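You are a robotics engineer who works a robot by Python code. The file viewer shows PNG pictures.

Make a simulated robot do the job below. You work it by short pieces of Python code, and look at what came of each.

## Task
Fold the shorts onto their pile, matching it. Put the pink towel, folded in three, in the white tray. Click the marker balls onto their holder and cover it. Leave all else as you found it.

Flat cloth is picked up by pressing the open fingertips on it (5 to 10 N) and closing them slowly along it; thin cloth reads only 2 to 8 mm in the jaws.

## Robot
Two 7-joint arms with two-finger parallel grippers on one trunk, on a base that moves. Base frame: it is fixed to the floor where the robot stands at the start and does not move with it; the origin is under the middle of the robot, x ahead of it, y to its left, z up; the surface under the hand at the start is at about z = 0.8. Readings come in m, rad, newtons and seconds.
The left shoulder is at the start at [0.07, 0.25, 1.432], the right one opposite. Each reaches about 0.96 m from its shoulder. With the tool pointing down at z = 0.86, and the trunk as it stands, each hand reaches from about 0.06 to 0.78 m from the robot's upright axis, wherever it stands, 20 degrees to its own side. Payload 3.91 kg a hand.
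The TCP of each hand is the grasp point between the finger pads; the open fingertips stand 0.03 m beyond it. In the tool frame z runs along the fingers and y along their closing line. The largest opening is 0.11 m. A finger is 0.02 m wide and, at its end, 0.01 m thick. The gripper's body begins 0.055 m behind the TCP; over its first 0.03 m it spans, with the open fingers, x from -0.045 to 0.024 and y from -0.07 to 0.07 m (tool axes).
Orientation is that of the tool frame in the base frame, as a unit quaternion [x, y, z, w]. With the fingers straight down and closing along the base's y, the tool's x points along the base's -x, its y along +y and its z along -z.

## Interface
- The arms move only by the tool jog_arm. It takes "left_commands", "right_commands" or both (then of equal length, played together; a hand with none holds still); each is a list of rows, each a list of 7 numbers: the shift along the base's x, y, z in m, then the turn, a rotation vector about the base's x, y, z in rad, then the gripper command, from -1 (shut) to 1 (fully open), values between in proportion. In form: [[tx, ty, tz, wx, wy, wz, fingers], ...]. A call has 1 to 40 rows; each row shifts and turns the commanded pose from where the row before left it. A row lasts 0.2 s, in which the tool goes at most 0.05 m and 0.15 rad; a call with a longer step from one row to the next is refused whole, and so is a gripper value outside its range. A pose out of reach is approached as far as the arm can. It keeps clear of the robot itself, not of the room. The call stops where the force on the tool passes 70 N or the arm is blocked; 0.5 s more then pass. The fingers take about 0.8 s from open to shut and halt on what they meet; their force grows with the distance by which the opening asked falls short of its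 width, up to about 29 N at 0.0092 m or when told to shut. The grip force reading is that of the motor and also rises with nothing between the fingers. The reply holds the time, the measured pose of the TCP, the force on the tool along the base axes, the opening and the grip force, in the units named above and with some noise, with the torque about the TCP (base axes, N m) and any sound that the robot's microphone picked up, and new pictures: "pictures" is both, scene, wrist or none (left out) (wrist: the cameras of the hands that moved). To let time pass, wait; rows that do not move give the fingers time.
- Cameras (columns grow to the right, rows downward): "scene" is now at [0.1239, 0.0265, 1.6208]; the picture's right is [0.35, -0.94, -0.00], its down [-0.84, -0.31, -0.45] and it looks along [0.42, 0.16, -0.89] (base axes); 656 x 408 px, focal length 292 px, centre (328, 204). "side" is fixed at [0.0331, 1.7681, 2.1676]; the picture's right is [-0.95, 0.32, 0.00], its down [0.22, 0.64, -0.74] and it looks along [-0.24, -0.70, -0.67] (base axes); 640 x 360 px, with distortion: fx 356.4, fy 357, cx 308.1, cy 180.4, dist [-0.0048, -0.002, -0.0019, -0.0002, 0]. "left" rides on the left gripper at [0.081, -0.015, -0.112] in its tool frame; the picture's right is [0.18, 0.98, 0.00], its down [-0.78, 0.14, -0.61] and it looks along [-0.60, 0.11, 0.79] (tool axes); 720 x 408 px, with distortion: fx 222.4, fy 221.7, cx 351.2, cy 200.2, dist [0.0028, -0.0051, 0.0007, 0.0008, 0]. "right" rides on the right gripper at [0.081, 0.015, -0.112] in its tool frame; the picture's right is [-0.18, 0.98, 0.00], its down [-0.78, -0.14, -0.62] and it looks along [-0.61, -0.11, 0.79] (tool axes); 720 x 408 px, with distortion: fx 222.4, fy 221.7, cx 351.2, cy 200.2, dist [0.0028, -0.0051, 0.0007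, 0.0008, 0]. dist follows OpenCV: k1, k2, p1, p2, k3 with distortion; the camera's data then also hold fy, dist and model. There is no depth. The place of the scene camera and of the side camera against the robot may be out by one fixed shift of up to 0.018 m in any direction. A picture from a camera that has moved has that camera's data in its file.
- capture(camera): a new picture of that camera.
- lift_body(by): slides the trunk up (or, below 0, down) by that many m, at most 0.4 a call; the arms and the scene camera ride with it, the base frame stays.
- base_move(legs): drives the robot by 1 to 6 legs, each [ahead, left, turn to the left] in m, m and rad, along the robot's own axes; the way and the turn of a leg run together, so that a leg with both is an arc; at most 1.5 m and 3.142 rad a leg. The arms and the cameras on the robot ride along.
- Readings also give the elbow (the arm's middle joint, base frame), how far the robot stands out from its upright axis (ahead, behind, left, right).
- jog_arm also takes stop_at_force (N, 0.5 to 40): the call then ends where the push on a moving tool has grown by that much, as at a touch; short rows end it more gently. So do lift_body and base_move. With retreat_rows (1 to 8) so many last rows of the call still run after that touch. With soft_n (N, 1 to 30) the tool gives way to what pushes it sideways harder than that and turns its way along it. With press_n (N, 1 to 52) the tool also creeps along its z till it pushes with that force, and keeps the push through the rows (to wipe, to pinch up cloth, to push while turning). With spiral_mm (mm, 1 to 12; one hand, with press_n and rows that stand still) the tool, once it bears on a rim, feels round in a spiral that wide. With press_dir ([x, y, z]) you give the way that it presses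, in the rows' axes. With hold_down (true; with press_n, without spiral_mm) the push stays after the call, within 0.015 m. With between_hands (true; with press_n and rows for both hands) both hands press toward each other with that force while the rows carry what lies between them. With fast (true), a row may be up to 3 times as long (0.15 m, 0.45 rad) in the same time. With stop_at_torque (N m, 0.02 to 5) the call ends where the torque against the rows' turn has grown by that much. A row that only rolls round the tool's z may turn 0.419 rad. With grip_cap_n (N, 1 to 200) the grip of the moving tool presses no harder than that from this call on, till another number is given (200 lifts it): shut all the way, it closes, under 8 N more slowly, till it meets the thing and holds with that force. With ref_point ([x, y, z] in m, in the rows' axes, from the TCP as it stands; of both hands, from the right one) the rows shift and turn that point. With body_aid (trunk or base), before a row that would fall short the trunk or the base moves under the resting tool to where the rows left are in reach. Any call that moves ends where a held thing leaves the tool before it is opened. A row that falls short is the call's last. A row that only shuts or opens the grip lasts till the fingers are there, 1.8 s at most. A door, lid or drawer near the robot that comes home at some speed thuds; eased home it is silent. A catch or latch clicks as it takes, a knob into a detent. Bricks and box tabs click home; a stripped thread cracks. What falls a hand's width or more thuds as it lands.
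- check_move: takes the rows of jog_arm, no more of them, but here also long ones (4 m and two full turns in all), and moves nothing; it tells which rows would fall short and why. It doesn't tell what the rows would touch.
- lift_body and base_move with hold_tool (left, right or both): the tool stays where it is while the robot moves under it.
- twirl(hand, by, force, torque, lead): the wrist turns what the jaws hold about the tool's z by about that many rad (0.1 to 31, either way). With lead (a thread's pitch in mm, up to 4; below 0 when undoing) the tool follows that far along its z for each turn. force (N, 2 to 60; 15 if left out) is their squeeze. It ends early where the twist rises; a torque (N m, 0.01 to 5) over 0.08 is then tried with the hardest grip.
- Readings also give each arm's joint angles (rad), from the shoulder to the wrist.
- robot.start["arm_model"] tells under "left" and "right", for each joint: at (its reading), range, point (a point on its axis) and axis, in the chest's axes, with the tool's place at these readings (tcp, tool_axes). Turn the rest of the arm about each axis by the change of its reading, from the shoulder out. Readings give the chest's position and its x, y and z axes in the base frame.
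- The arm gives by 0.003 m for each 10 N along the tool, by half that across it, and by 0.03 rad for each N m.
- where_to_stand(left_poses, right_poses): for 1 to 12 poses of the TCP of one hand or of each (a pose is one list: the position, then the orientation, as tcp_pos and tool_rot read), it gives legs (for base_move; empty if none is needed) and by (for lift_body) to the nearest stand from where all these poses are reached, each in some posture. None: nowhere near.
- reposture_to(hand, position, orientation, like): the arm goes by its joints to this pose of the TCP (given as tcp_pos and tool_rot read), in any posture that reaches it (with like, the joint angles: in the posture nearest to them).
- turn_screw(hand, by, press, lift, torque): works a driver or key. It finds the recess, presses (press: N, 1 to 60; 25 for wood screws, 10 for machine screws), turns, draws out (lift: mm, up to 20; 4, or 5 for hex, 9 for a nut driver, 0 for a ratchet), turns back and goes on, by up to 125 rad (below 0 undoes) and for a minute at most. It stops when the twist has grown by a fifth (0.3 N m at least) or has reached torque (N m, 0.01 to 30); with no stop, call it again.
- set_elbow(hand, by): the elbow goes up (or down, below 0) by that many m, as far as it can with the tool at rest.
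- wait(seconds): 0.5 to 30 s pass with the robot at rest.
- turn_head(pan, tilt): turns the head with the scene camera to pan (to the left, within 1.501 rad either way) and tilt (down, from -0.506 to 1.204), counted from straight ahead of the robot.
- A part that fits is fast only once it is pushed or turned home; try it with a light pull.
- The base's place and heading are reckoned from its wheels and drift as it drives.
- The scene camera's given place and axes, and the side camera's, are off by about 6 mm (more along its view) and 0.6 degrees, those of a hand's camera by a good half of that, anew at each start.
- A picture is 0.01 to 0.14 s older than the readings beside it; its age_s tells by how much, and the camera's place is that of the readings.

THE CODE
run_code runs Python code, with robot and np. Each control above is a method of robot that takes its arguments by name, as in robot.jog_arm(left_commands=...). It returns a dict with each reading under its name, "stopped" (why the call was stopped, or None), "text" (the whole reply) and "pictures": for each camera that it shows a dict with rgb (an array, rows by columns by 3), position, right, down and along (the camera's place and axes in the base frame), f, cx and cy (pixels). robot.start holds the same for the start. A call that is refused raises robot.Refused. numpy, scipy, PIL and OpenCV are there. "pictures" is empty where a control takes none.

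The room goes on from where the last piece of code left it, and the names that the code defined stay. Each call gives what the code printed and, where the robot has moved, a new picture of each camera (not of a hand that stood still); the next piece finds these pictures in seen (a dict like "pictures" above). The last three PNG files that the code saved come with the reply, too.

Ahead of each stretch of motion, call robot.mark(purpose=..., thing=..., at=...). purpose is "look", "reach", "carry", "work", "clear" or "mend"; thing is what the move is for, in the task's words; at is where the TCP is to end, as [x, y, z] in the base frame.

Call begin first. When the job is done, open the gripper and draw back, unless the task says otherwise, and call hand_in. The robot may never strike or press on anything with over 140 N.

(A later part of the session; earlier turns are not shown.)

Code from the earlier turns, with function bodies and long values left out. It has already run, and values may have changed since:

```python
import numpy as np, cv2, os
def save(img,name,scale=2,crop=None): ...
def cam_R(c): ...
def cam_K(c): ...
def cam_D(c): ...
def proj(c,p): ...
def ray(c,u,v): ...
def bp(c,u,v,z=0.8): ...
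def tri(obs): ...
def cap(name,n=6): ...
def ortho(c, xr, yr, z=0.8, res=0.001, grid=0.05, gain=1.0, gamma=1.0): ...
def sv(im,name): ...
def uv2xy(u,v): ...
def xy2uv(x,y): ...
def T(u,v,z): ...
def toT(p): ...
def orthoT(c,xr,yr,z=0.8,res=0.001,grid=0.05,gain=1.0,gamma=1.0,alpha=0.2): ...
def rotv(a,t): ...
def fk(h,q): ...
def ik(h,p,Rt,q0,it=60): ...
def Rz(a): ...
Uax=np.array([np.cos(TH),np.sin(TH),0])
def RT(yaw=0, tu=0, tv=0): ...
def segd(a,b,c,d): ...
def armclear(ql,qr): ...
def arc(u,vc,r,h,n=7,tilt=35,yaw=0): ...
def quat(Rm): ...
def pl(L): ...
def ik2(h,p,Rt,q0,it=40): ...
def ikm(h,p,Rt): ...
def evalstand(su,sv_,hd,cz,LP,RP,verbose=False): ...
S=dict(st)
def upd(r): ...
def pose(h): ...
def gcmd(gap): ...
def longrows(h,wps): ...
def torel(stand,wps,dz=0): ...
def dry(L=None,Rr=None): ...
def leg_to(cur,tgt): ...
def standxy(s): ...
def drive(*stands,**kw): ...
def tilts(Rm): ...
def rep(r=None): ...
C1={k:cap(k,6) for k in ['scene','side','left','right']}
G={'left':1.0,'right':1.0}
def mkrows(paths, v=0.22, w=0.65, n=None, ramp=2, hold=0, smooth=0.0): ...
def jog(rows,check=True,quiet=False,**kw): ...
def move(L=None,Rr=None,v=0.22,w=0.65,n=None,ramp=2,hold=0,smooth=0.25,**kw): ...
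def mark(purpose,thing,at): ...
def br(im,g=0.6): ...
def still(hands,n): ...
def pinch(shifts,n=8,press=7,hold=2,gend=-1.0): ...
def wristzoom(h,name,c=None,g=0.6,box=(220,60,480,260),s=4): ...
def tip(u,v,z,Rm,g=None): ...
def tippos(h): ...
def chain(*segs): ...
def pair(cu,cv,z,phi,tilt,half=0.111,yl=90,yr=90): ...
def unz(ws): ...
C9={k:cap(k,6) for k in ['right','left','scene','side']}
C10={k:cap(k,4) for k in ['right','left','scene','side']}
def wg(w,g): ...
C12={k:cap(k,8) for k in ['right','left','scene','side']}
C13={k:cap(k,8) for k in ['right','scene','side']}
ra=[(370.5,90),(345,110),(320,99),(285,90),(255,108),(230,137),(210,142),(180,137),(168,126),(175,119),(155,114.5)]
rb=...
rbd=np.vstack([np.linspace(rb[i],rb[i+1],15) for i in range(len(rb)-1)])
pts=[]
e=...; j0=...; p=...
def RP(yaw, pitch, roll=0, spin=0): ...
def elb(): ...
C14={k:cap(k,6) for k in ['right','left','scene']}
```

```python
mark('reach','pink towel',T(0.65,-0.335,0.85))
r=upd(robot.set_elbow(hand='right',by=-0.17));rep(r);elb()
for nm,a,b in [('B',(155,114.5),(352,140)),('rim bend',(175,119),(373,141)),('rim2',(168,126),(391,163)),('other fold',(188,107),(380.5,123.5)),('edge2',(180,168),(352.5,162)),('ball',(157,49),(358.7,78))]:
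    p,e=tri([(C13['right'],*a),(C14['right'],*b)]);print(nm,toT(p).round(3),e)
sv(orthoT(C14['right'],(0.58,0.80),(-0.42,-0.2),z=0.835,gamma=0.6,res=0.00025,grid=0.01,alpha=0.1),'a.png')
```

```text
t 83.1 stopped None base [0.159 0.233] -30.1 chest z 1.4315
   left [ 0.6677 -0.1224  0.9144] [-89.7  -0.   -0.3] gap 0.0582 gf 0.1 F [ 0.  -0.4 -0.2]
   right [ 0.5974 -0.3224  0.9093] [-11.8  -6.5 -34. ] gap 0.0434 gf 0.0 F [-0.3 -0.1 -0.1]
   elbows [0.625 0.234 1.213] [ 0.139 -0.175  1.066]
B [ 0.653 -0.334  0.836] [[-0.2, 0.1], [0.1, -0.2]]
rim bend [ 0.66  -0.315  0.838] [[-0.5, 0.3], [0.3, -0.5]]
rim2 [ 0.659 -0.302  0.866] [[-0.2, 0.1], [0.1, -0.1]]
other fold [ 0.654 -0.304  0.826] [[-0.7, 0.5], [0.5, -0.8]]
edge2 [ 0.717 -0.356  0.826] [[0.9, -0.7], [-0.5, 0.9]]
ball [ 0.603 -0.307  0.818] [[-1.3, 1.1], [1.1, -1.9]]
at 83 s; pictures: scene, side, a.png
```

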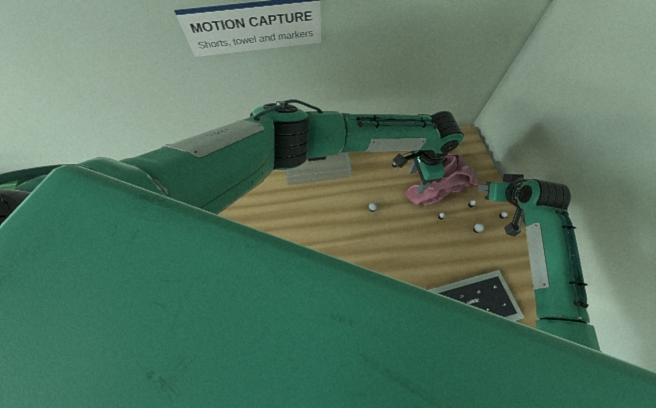

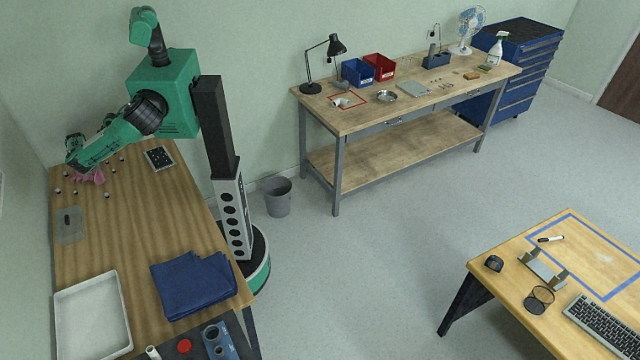

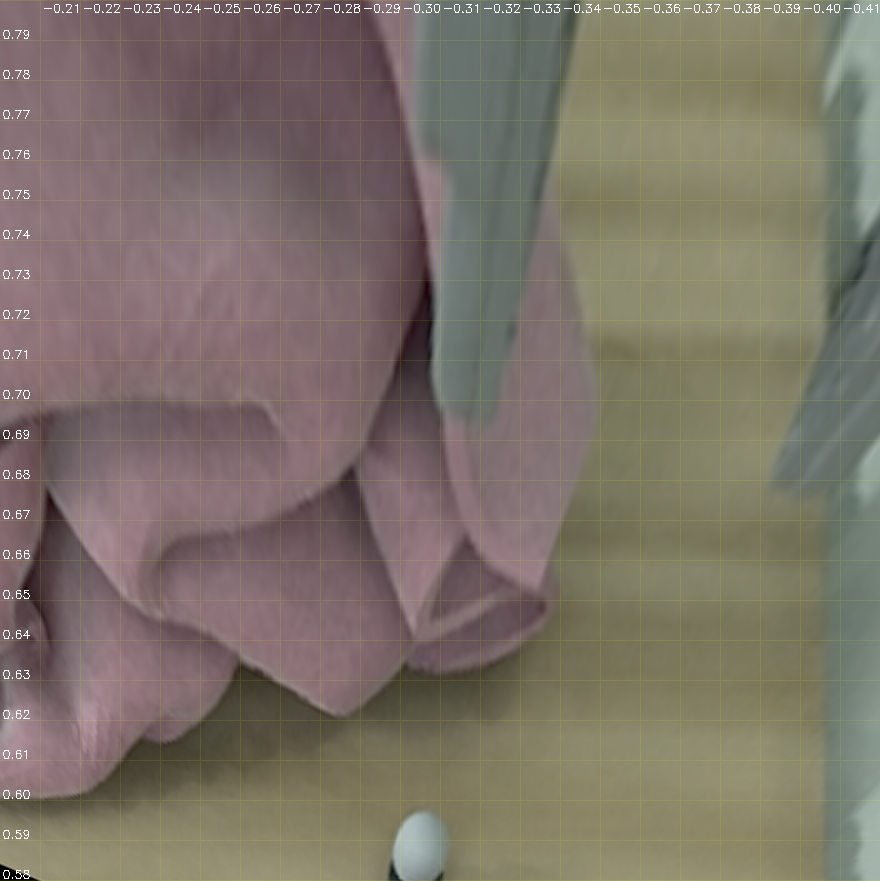

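```python
RB=RP(-14,48,0,18);zB=toT(RB[:,2]);yB=toT(RB[:,1]);print(zB.round(2),yB.round(2))
rimB=np.array([0.661,-0.304,0.858])
ctr=rimB-0.007*yB
pre=ctr-0.022*zB
mark('reach','pink towel',T(*(ctr+0.018*zB)))
r=move(L=[tip(0.677,-0.133,0.825,RT(-90),gcmd(0.046))],Rr=[tip(*pre,RB,gcmd(0.03))],v=0.1);elb()
C15={k:cap(k,5) for k in ['right','left']}
im=cv2.resize(br(C15['right']['rgb'])[60:260,240:480],None,fx=5,fy=5,interpolation=cv2.INTER_CUBIC)
def draw(im,c,P3,org,s,col=(255,255,0),closed=True):
    uv=(proj(c,P3)-np.array(org)+0.5)*s-0.5
    cv2.polylines(im,[np.round(uv).astype(np.int32)],closed,col,1)
p,Rm=pose('right')
for d,col in [(0,(0,255,0)),(0.022,(255,255,0)),(0.04,(255,0,0))]:
    for sy in (1,-1):
        g=S['right_finger_gap']/2
        draw(im,C15['right'],[p+Rm@np.array([x,sy*y,0.03+d]) for x,y in [(-.01,g),(.01,g),(.01,g+.01),(-.01,g+.01)]],(240,60),5,col)
sv(im,'a.png');wristzoom('left','b.png',C15['left'],0.7);
```

```text
[ 0.72 -0.18 -0.67] [ 0.03  0.97 -0.23]
t 84.8 stopped None base [0.159 0.233] -30.1 chest z 1.4315
   left [ 0.6775 -0.133   0.8549] [-90.2  -0.1   0.3] gap 0.046 gf 0.0 F [-0.2 -0.3  0.1]
   right [ 0.623  -0.3014  0.8944] [ -2.2 -10.7 -46.4] gap 0.0304 gf 0.0 F [-0.   0.4 -0.2]
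   extra: ["left joints allow a turn about the tool's z of: [2.793, -3.316]", "right joints allow a turn about the tool's z of: [1.571, -5.061]"]
   elbows [0.585 0.196 1.199] [ 0.127 -0.168  1.061]
at 85 s; pictures: scene, right, left, side, a.png, b.png
```

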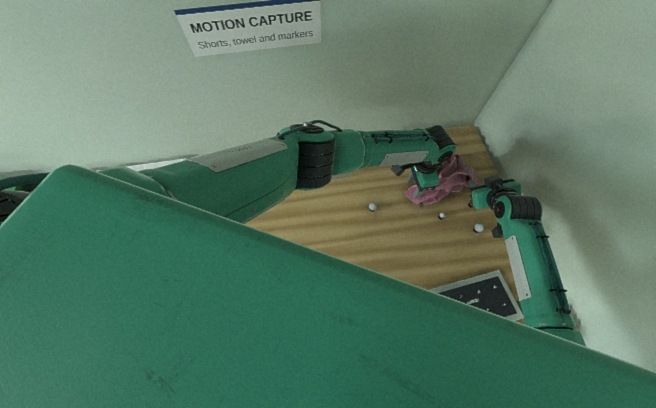

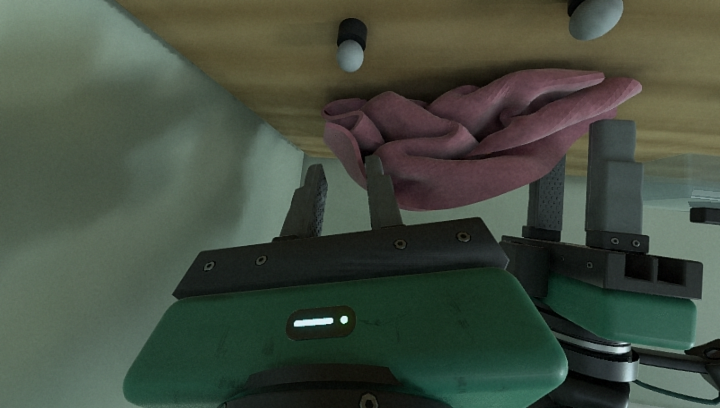

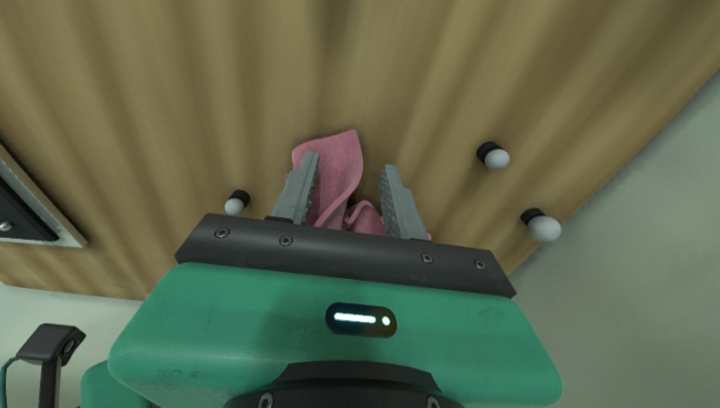

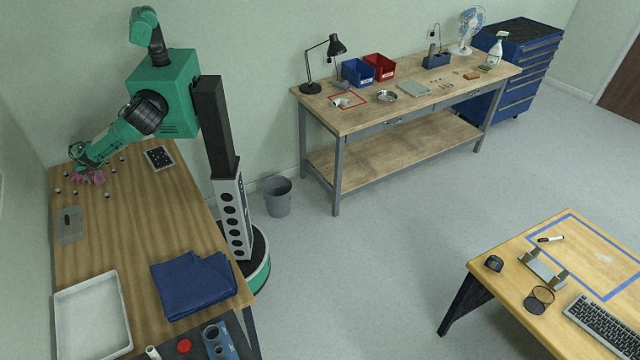

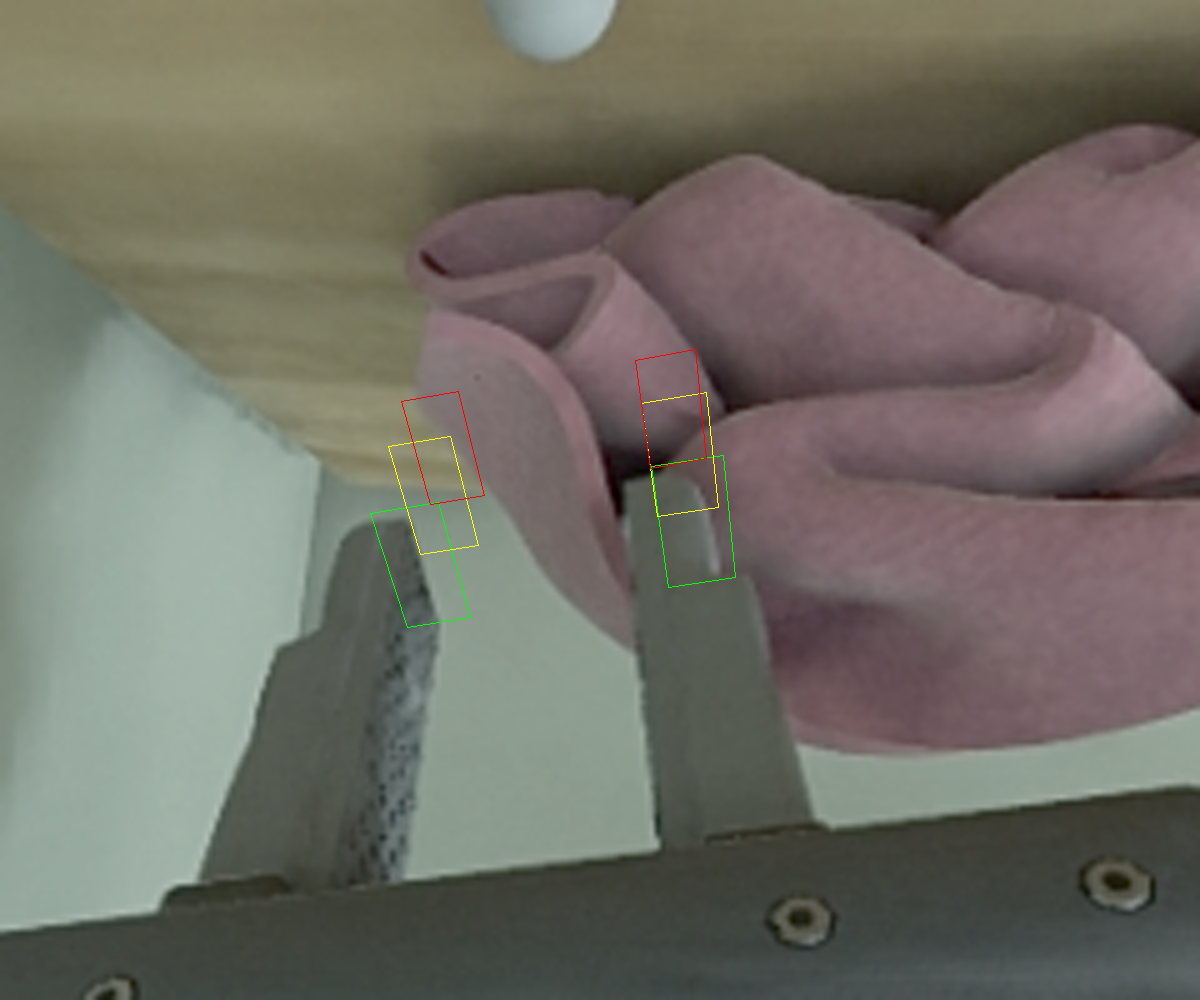

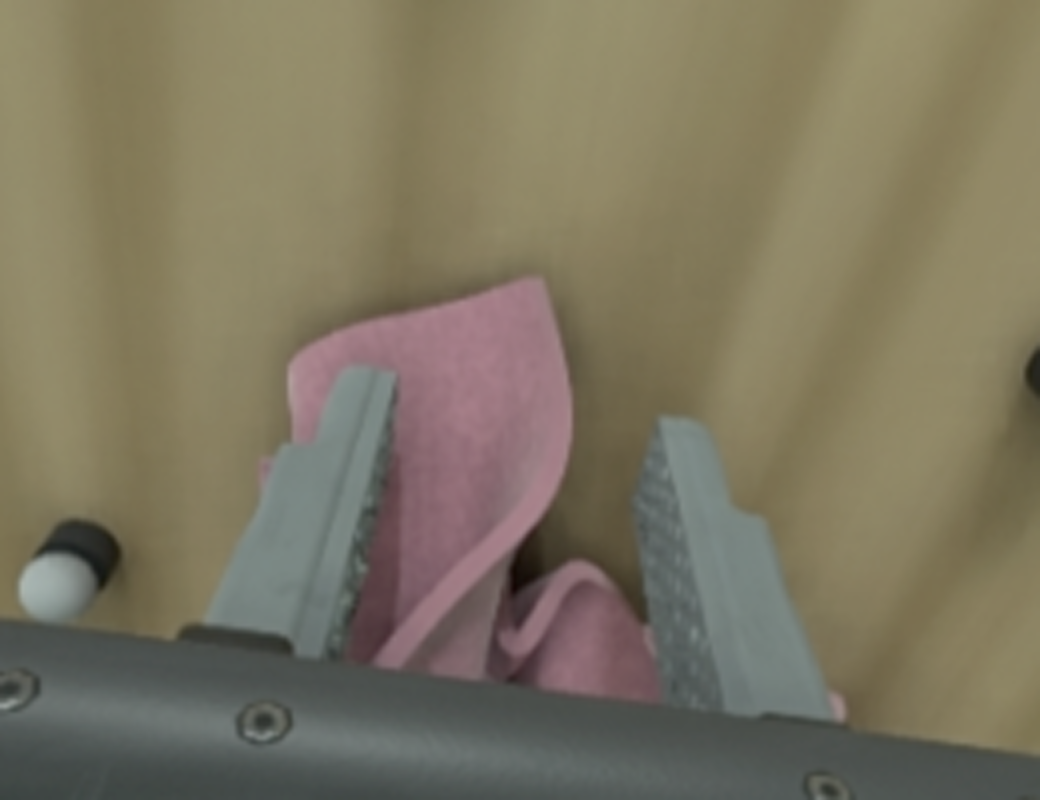

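```python
tgt=ctr+0.019*zB+0.002*yB
rows=chain(({'left':[tip(0.677,-0.133,0.81,RT(-90))],'right':[tip(*tgt,RB)]},dict(v=0.06,ramp=1)))
rows['left']+=[[0,0,0,0,0,0,G['left']]]*4
rows['right']+=[[0,0,0,0,0,0,float(g)] for g in (-0.65,-0.85,-1,-1)]
r=jog(rows,quiet=True)
r=jog(still(['left'],5),press_n=6,check=False)
mark('work','pink towel',T(0.669,-0.133,0.832))
r=pinch({'left':-0.008*Uax},n=7,press=6,hold=3)
wristzoom('left','a.png',g=0.7);wristzoom('right','b.png');
```

```text
t 89.0 stopped None base [0.159 0.233] -30.1 chest z 1.4317
   left [ 0.6771 -0.1336  0.832 ] [-90.1  -0.2  -0.1] gap 0.0463 gf 0.2 F [-0.5 -0.2  4.9]
   right [ 0.6532 -0.3076  0.8672] [ -1.5 -10.2 -45.9] gap 0.0026 gf 28.7 F [-0.1 -0.2  0.2]
   extra: ["left joints allow a turn about the tool's z of: [2.618, -3.316]"]
t 91.4 stopped None base [0.159 0.233] -30.1 chest z 1.4316
   left [ 0.6701 -0.1337  0.831 ] [-90.3   0.   -0. ] gap 0.0031 gf 22.9 F [1.6 0.1 6.5]
   right [ 0.6532 -0.3075  0.8668] [ -1.5 -10.2 -45.9] gap 0.0026 gf 28.2 F [-0.1 -0.2  0.3]
   extra: ["left joints allow a turn about the tool's z of: [2.618, -3.316]"]
at 93 s; pictures: scene, right, left, side, a.png, b.png
```

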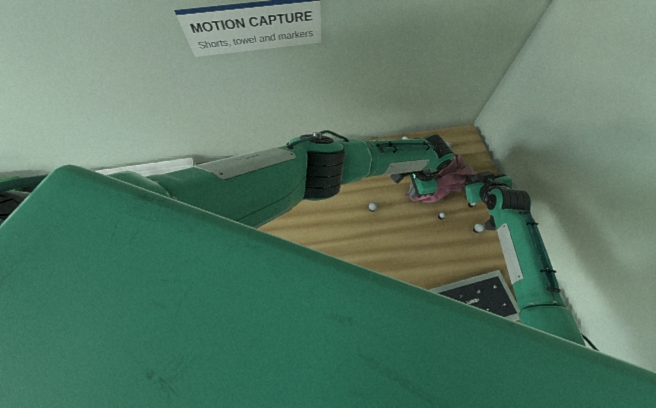

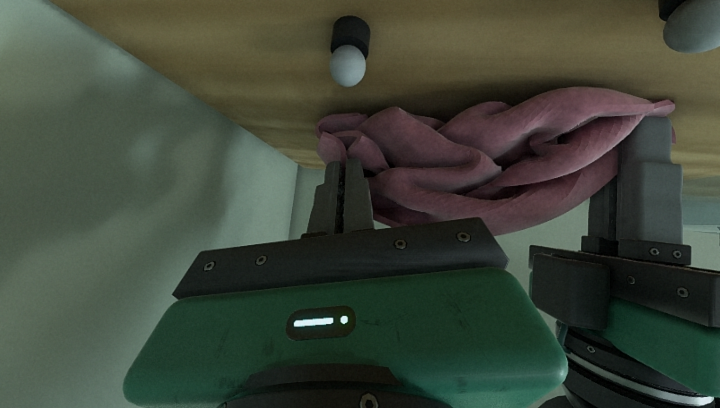

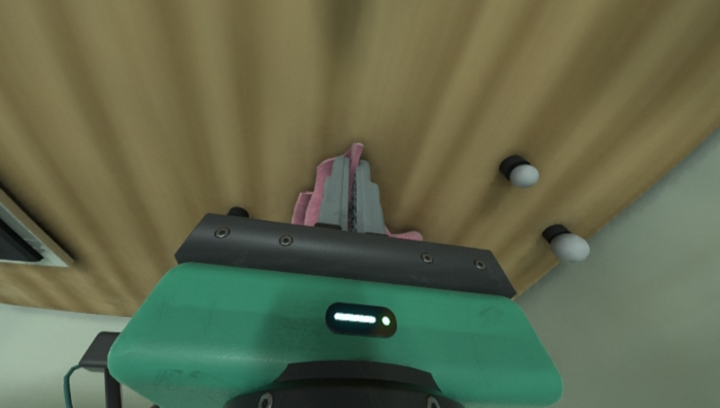

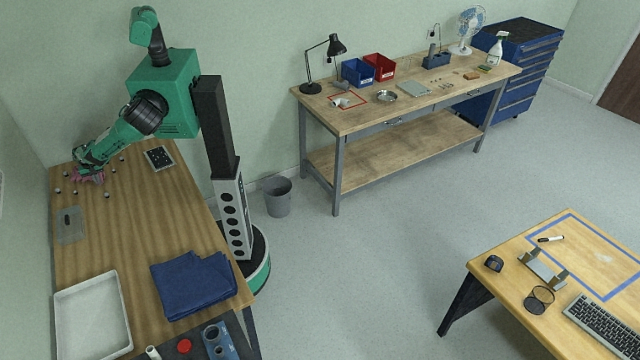

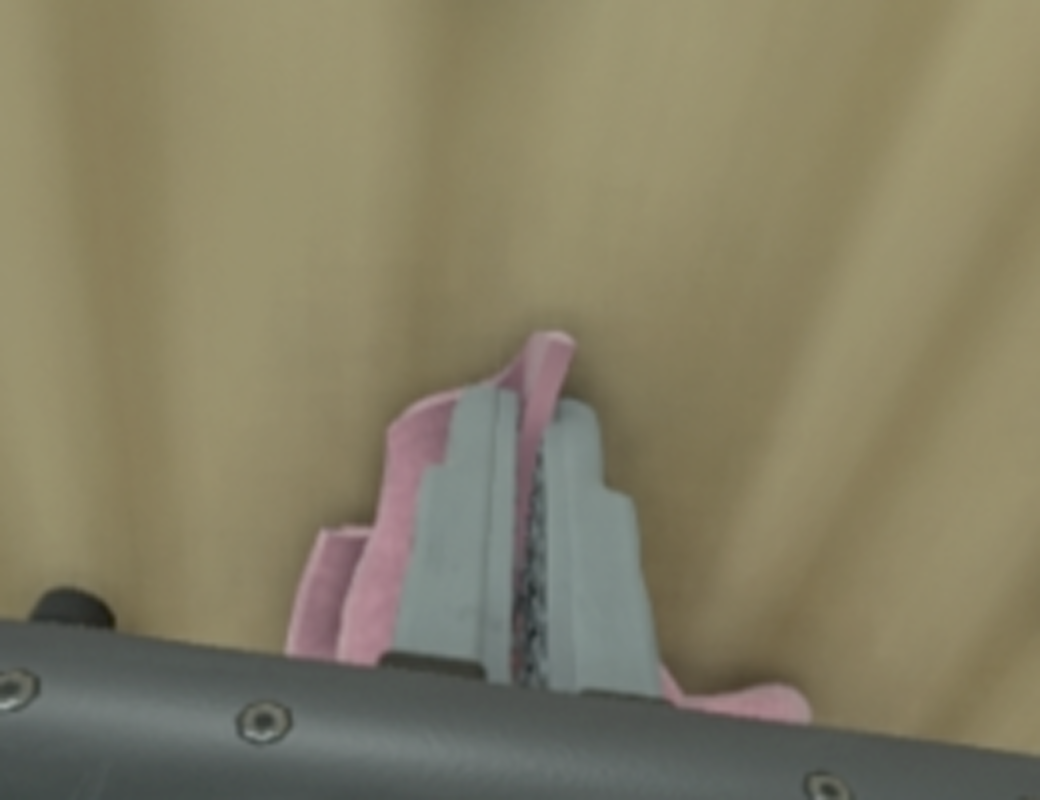

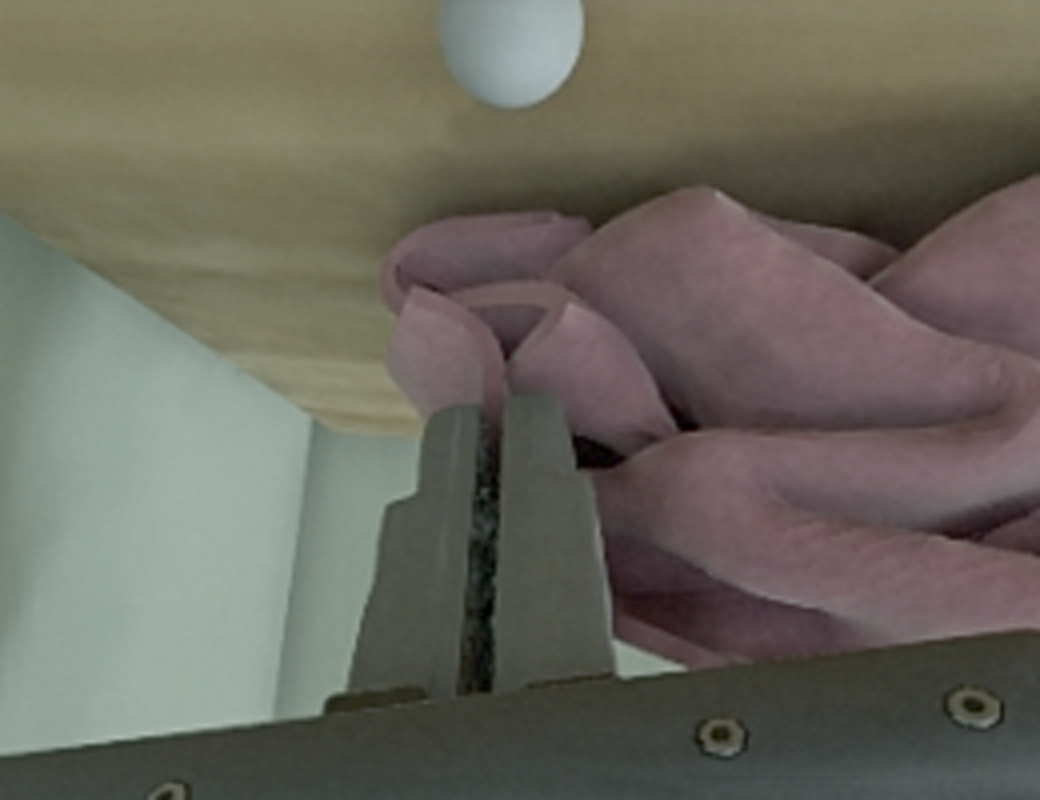

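```python
L=[tip(0.68,-0.13,0.88,RP(0,8,0,-90)),tip(0.705,-0.12,1.0,RP(-8,28,0,-85)),tip(0.71,-0.115,1.13,RP(-12,48,0,-80))]
Rr=[tip(0.68,-0.312,0.905,RP(-14,46,0,25)),tip(0.705,-0.312,1.0,RP(-14,46,0,40)),tip(0.71,-0.31,1.13,RP(-14,52,0,52))]
mark('work','pink towel',Rr[-1][0])
r=move(L=L,Rr=Rr,v=0.09,smooth=0.3);elb()
```

```text
t 97.6 stopped None base [0.159 0.233] -30.1 chest z 1.4323
   left [ 0.6863 -0.1102  1.1485] [-86.8  -8.5 -46.9] gap 0.0031 gf 23.1 F [0.4 0.1 0.1]
   right [ 0.6869 -0.3048  1.1481] [ 24.4 -10.7 -50. ] gap 0.0026 gf 29.1 F [ 0.   0.2 -0.2]
   extra: ["left joints allow a turn about the tool's z of: [4.014, -3.491]", "right joints allow a turn about the tool's z of: [2.094, -4.189]"]
   elbows [0.693 0.259 1.316] [ 0.19  -0.272  1.139]
at 98 s; pictures: scene, right, left, side
```

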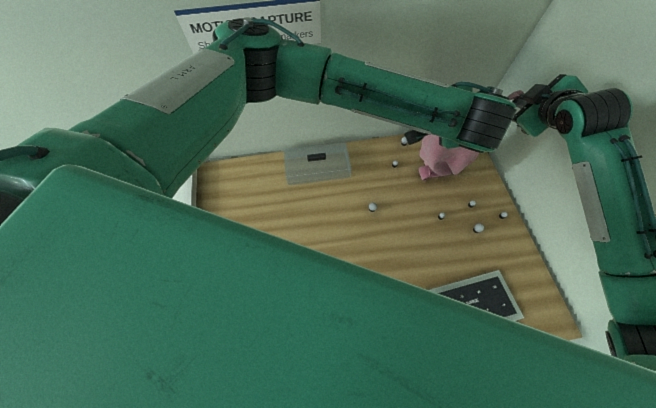

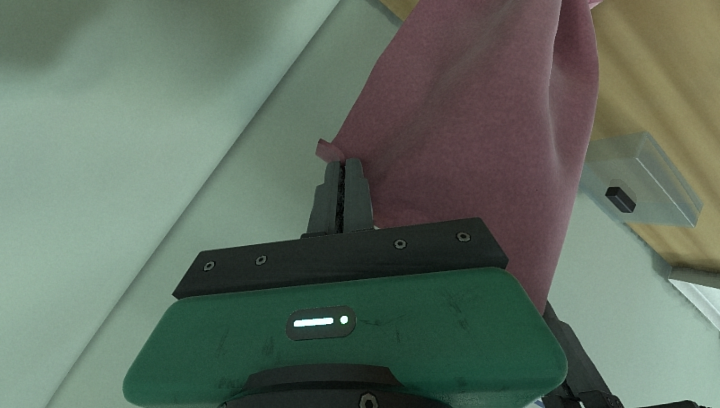

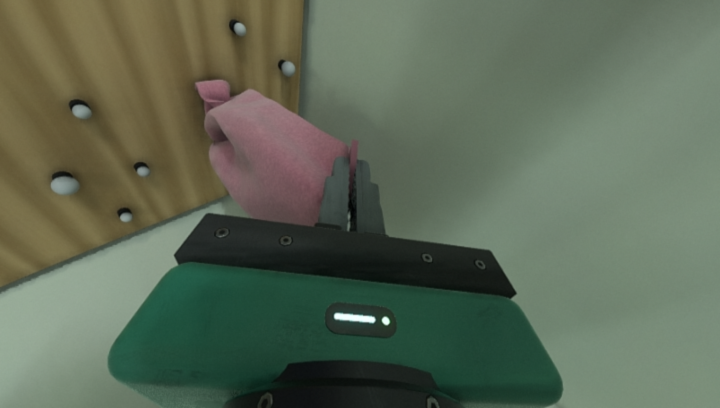

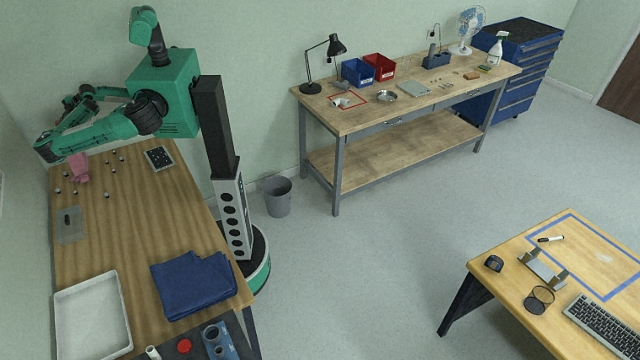

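```python
C16={k:cap(k,6) for k in ['right','left','scene','side']}
save(br(C16['scene']['rgb'],0.7),'a.png',8,(370,100,520,230))
save(br(C16['side']['rgb'],0.7),'b.png',9,(30,110,150,215))
save(br(C16['left']['rgb'],0.7),'c.png',4,(120,0,400,250))
```

```text
at 100 s; pictures: a.png, b.png, c.png
```

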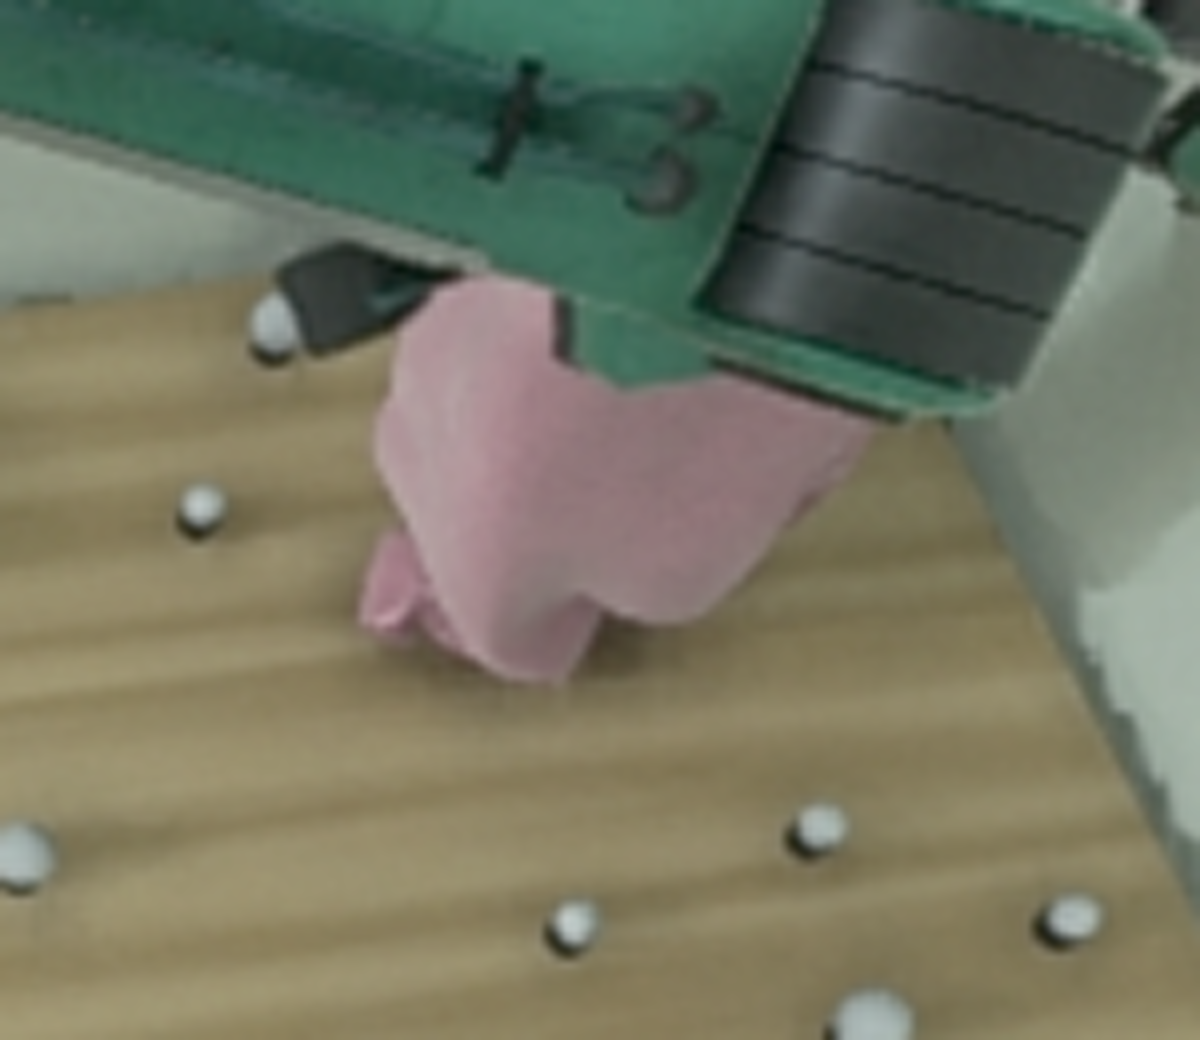

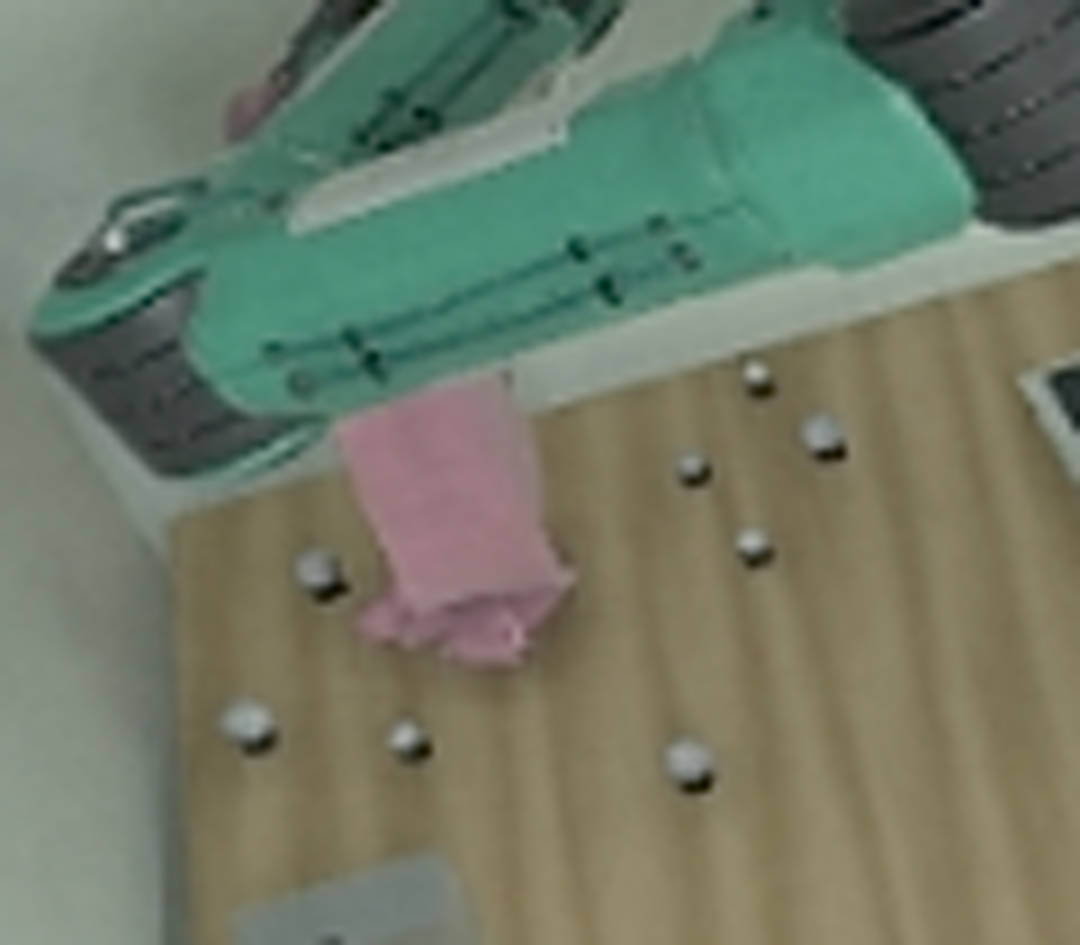

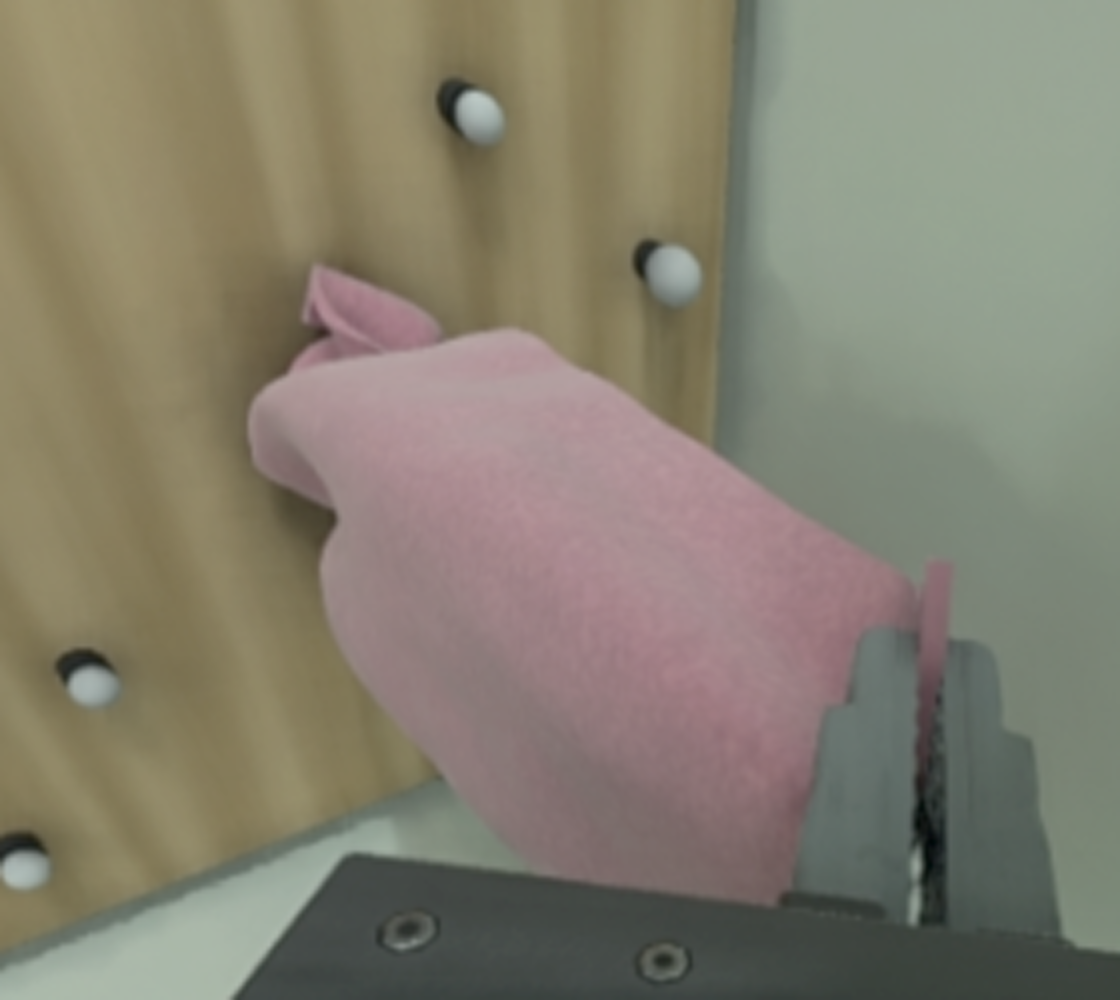

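```python
L=[tip(0.72,-0.105,1.35,RP(-15,66,0,-80))]
Rr=[tip(0.72,-0.298,1.35,RP(-16,68,0,60))]
mark('work','pink towel',Rr[-1][0])
r=move(L=L,Rr=Rr,v=0.08);elb()
C17={k:cap(k,6) for k in ['right','left','scene','side']}
save(br(C17['side']['rgb'],0.7),'b.png',6,(0,40,180,215))
```

```text
t 103.3 stopped None base [0.159 0.233] -30.1 chest z 1.4311
   left [ 0.6937 -0.097   1.363 ] [-82.5 -13.8 -61.6] gap 0.0031 gf 22.6 F [0.6 0.4 0.1]
   right [ 0.694  -0.2906  1.3615] [ 16.4 -15.1 -63.1] gap 0.0026 gf 28.9 F [ 0.   0.1 -0.4]
   extra: ["left joints allow a turn about the tool's z of: [4.014, -3.665]", "right joints allow a turn about the tool's z of: [2.094, -4.014]"]
   elbows [0.715 0.268 1.434] [ 0.245 -0.302  1.194]
at 108 s; pictures: scene, right, left, side, b.png
```

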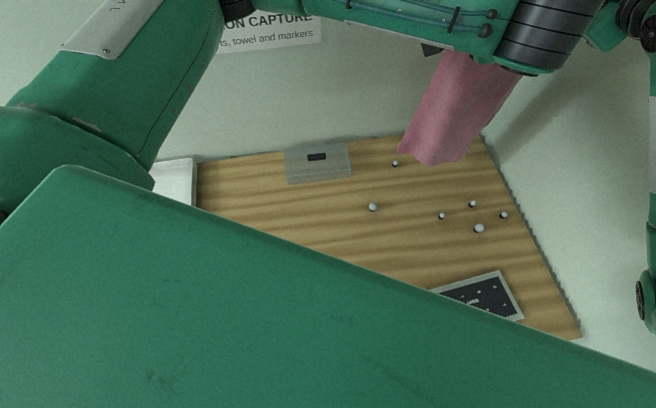

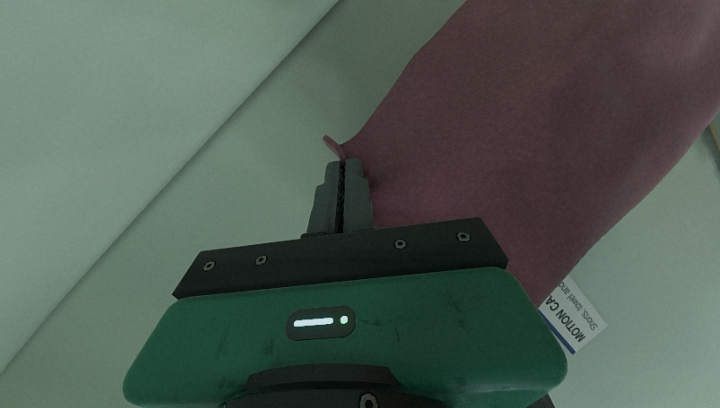

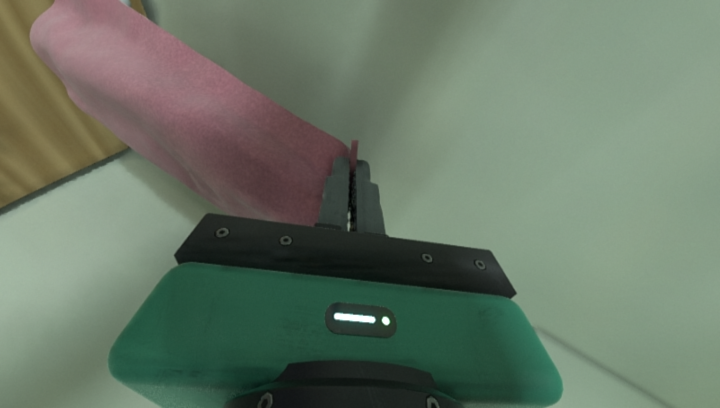

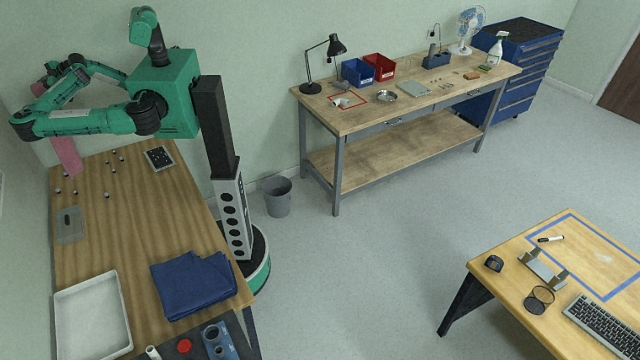

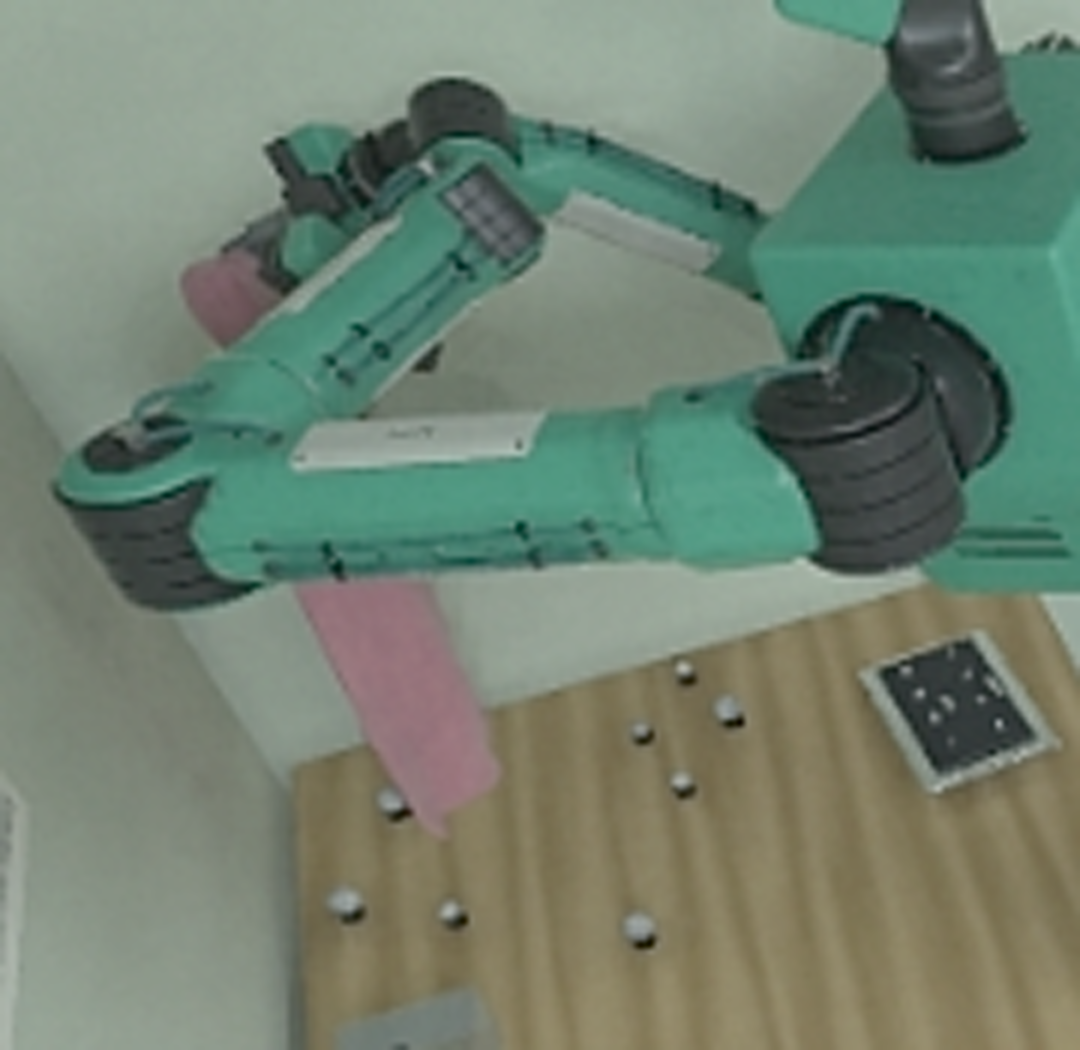

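```python
p,e=tri([(C17['scene'],398,150),(C17['side'],73.6,179.4)]);print('low corner',toT(p).round(3),e)
save(br(C9['scene']['rgb'],0.7),'a.png',6,(500,240,656,400))
for u,v in [(585,292),(612,287),(650,277)]: print('right foot',toT(bp(C9['scene'],u,v,0.03)).round(3))
for u,v in [(545,224),(555,208),(610,5)]: print('left foot?',toT(bp(seen_old if False else C10['right'],u,v,0.03)).round(3))
save(br(C10['right']['rgb'],0.5),'b.png',4,(460,0,720,300))
ims=[orthoT(c,(0.6,0.98),(0.5,1.0),z=z,gamma=0.9,res=0.0007,grid=0.02,alpha=0.15) for c,z in [(C1['left'],0.845),(C1['scene'],0.845),(C9['scene'],0.845),(C1['left'],0.803)]]
sv(np.vstack([np.hstack(ims[:2]),np.hstack(ims[2:])]),'c.png')
```

```text
low corner [ 0.758 -0.097  0.912] [[-0.6, 3.2], [-2.0, -0.6]]
right foot [ 0.24  -0.374  0.03 ]
right foot [ 0.265 -0.527  0.03 ]
right foot [ 0.315 -0.755  0.03 ]
left foot? [0.956 1.001 0.03 ]
left foot? [0.868 1.007 0.03 ]
left foot? [0.265 0.939 0.03 ]
at 108 s; pictures: a.png, b.png, c.png
```

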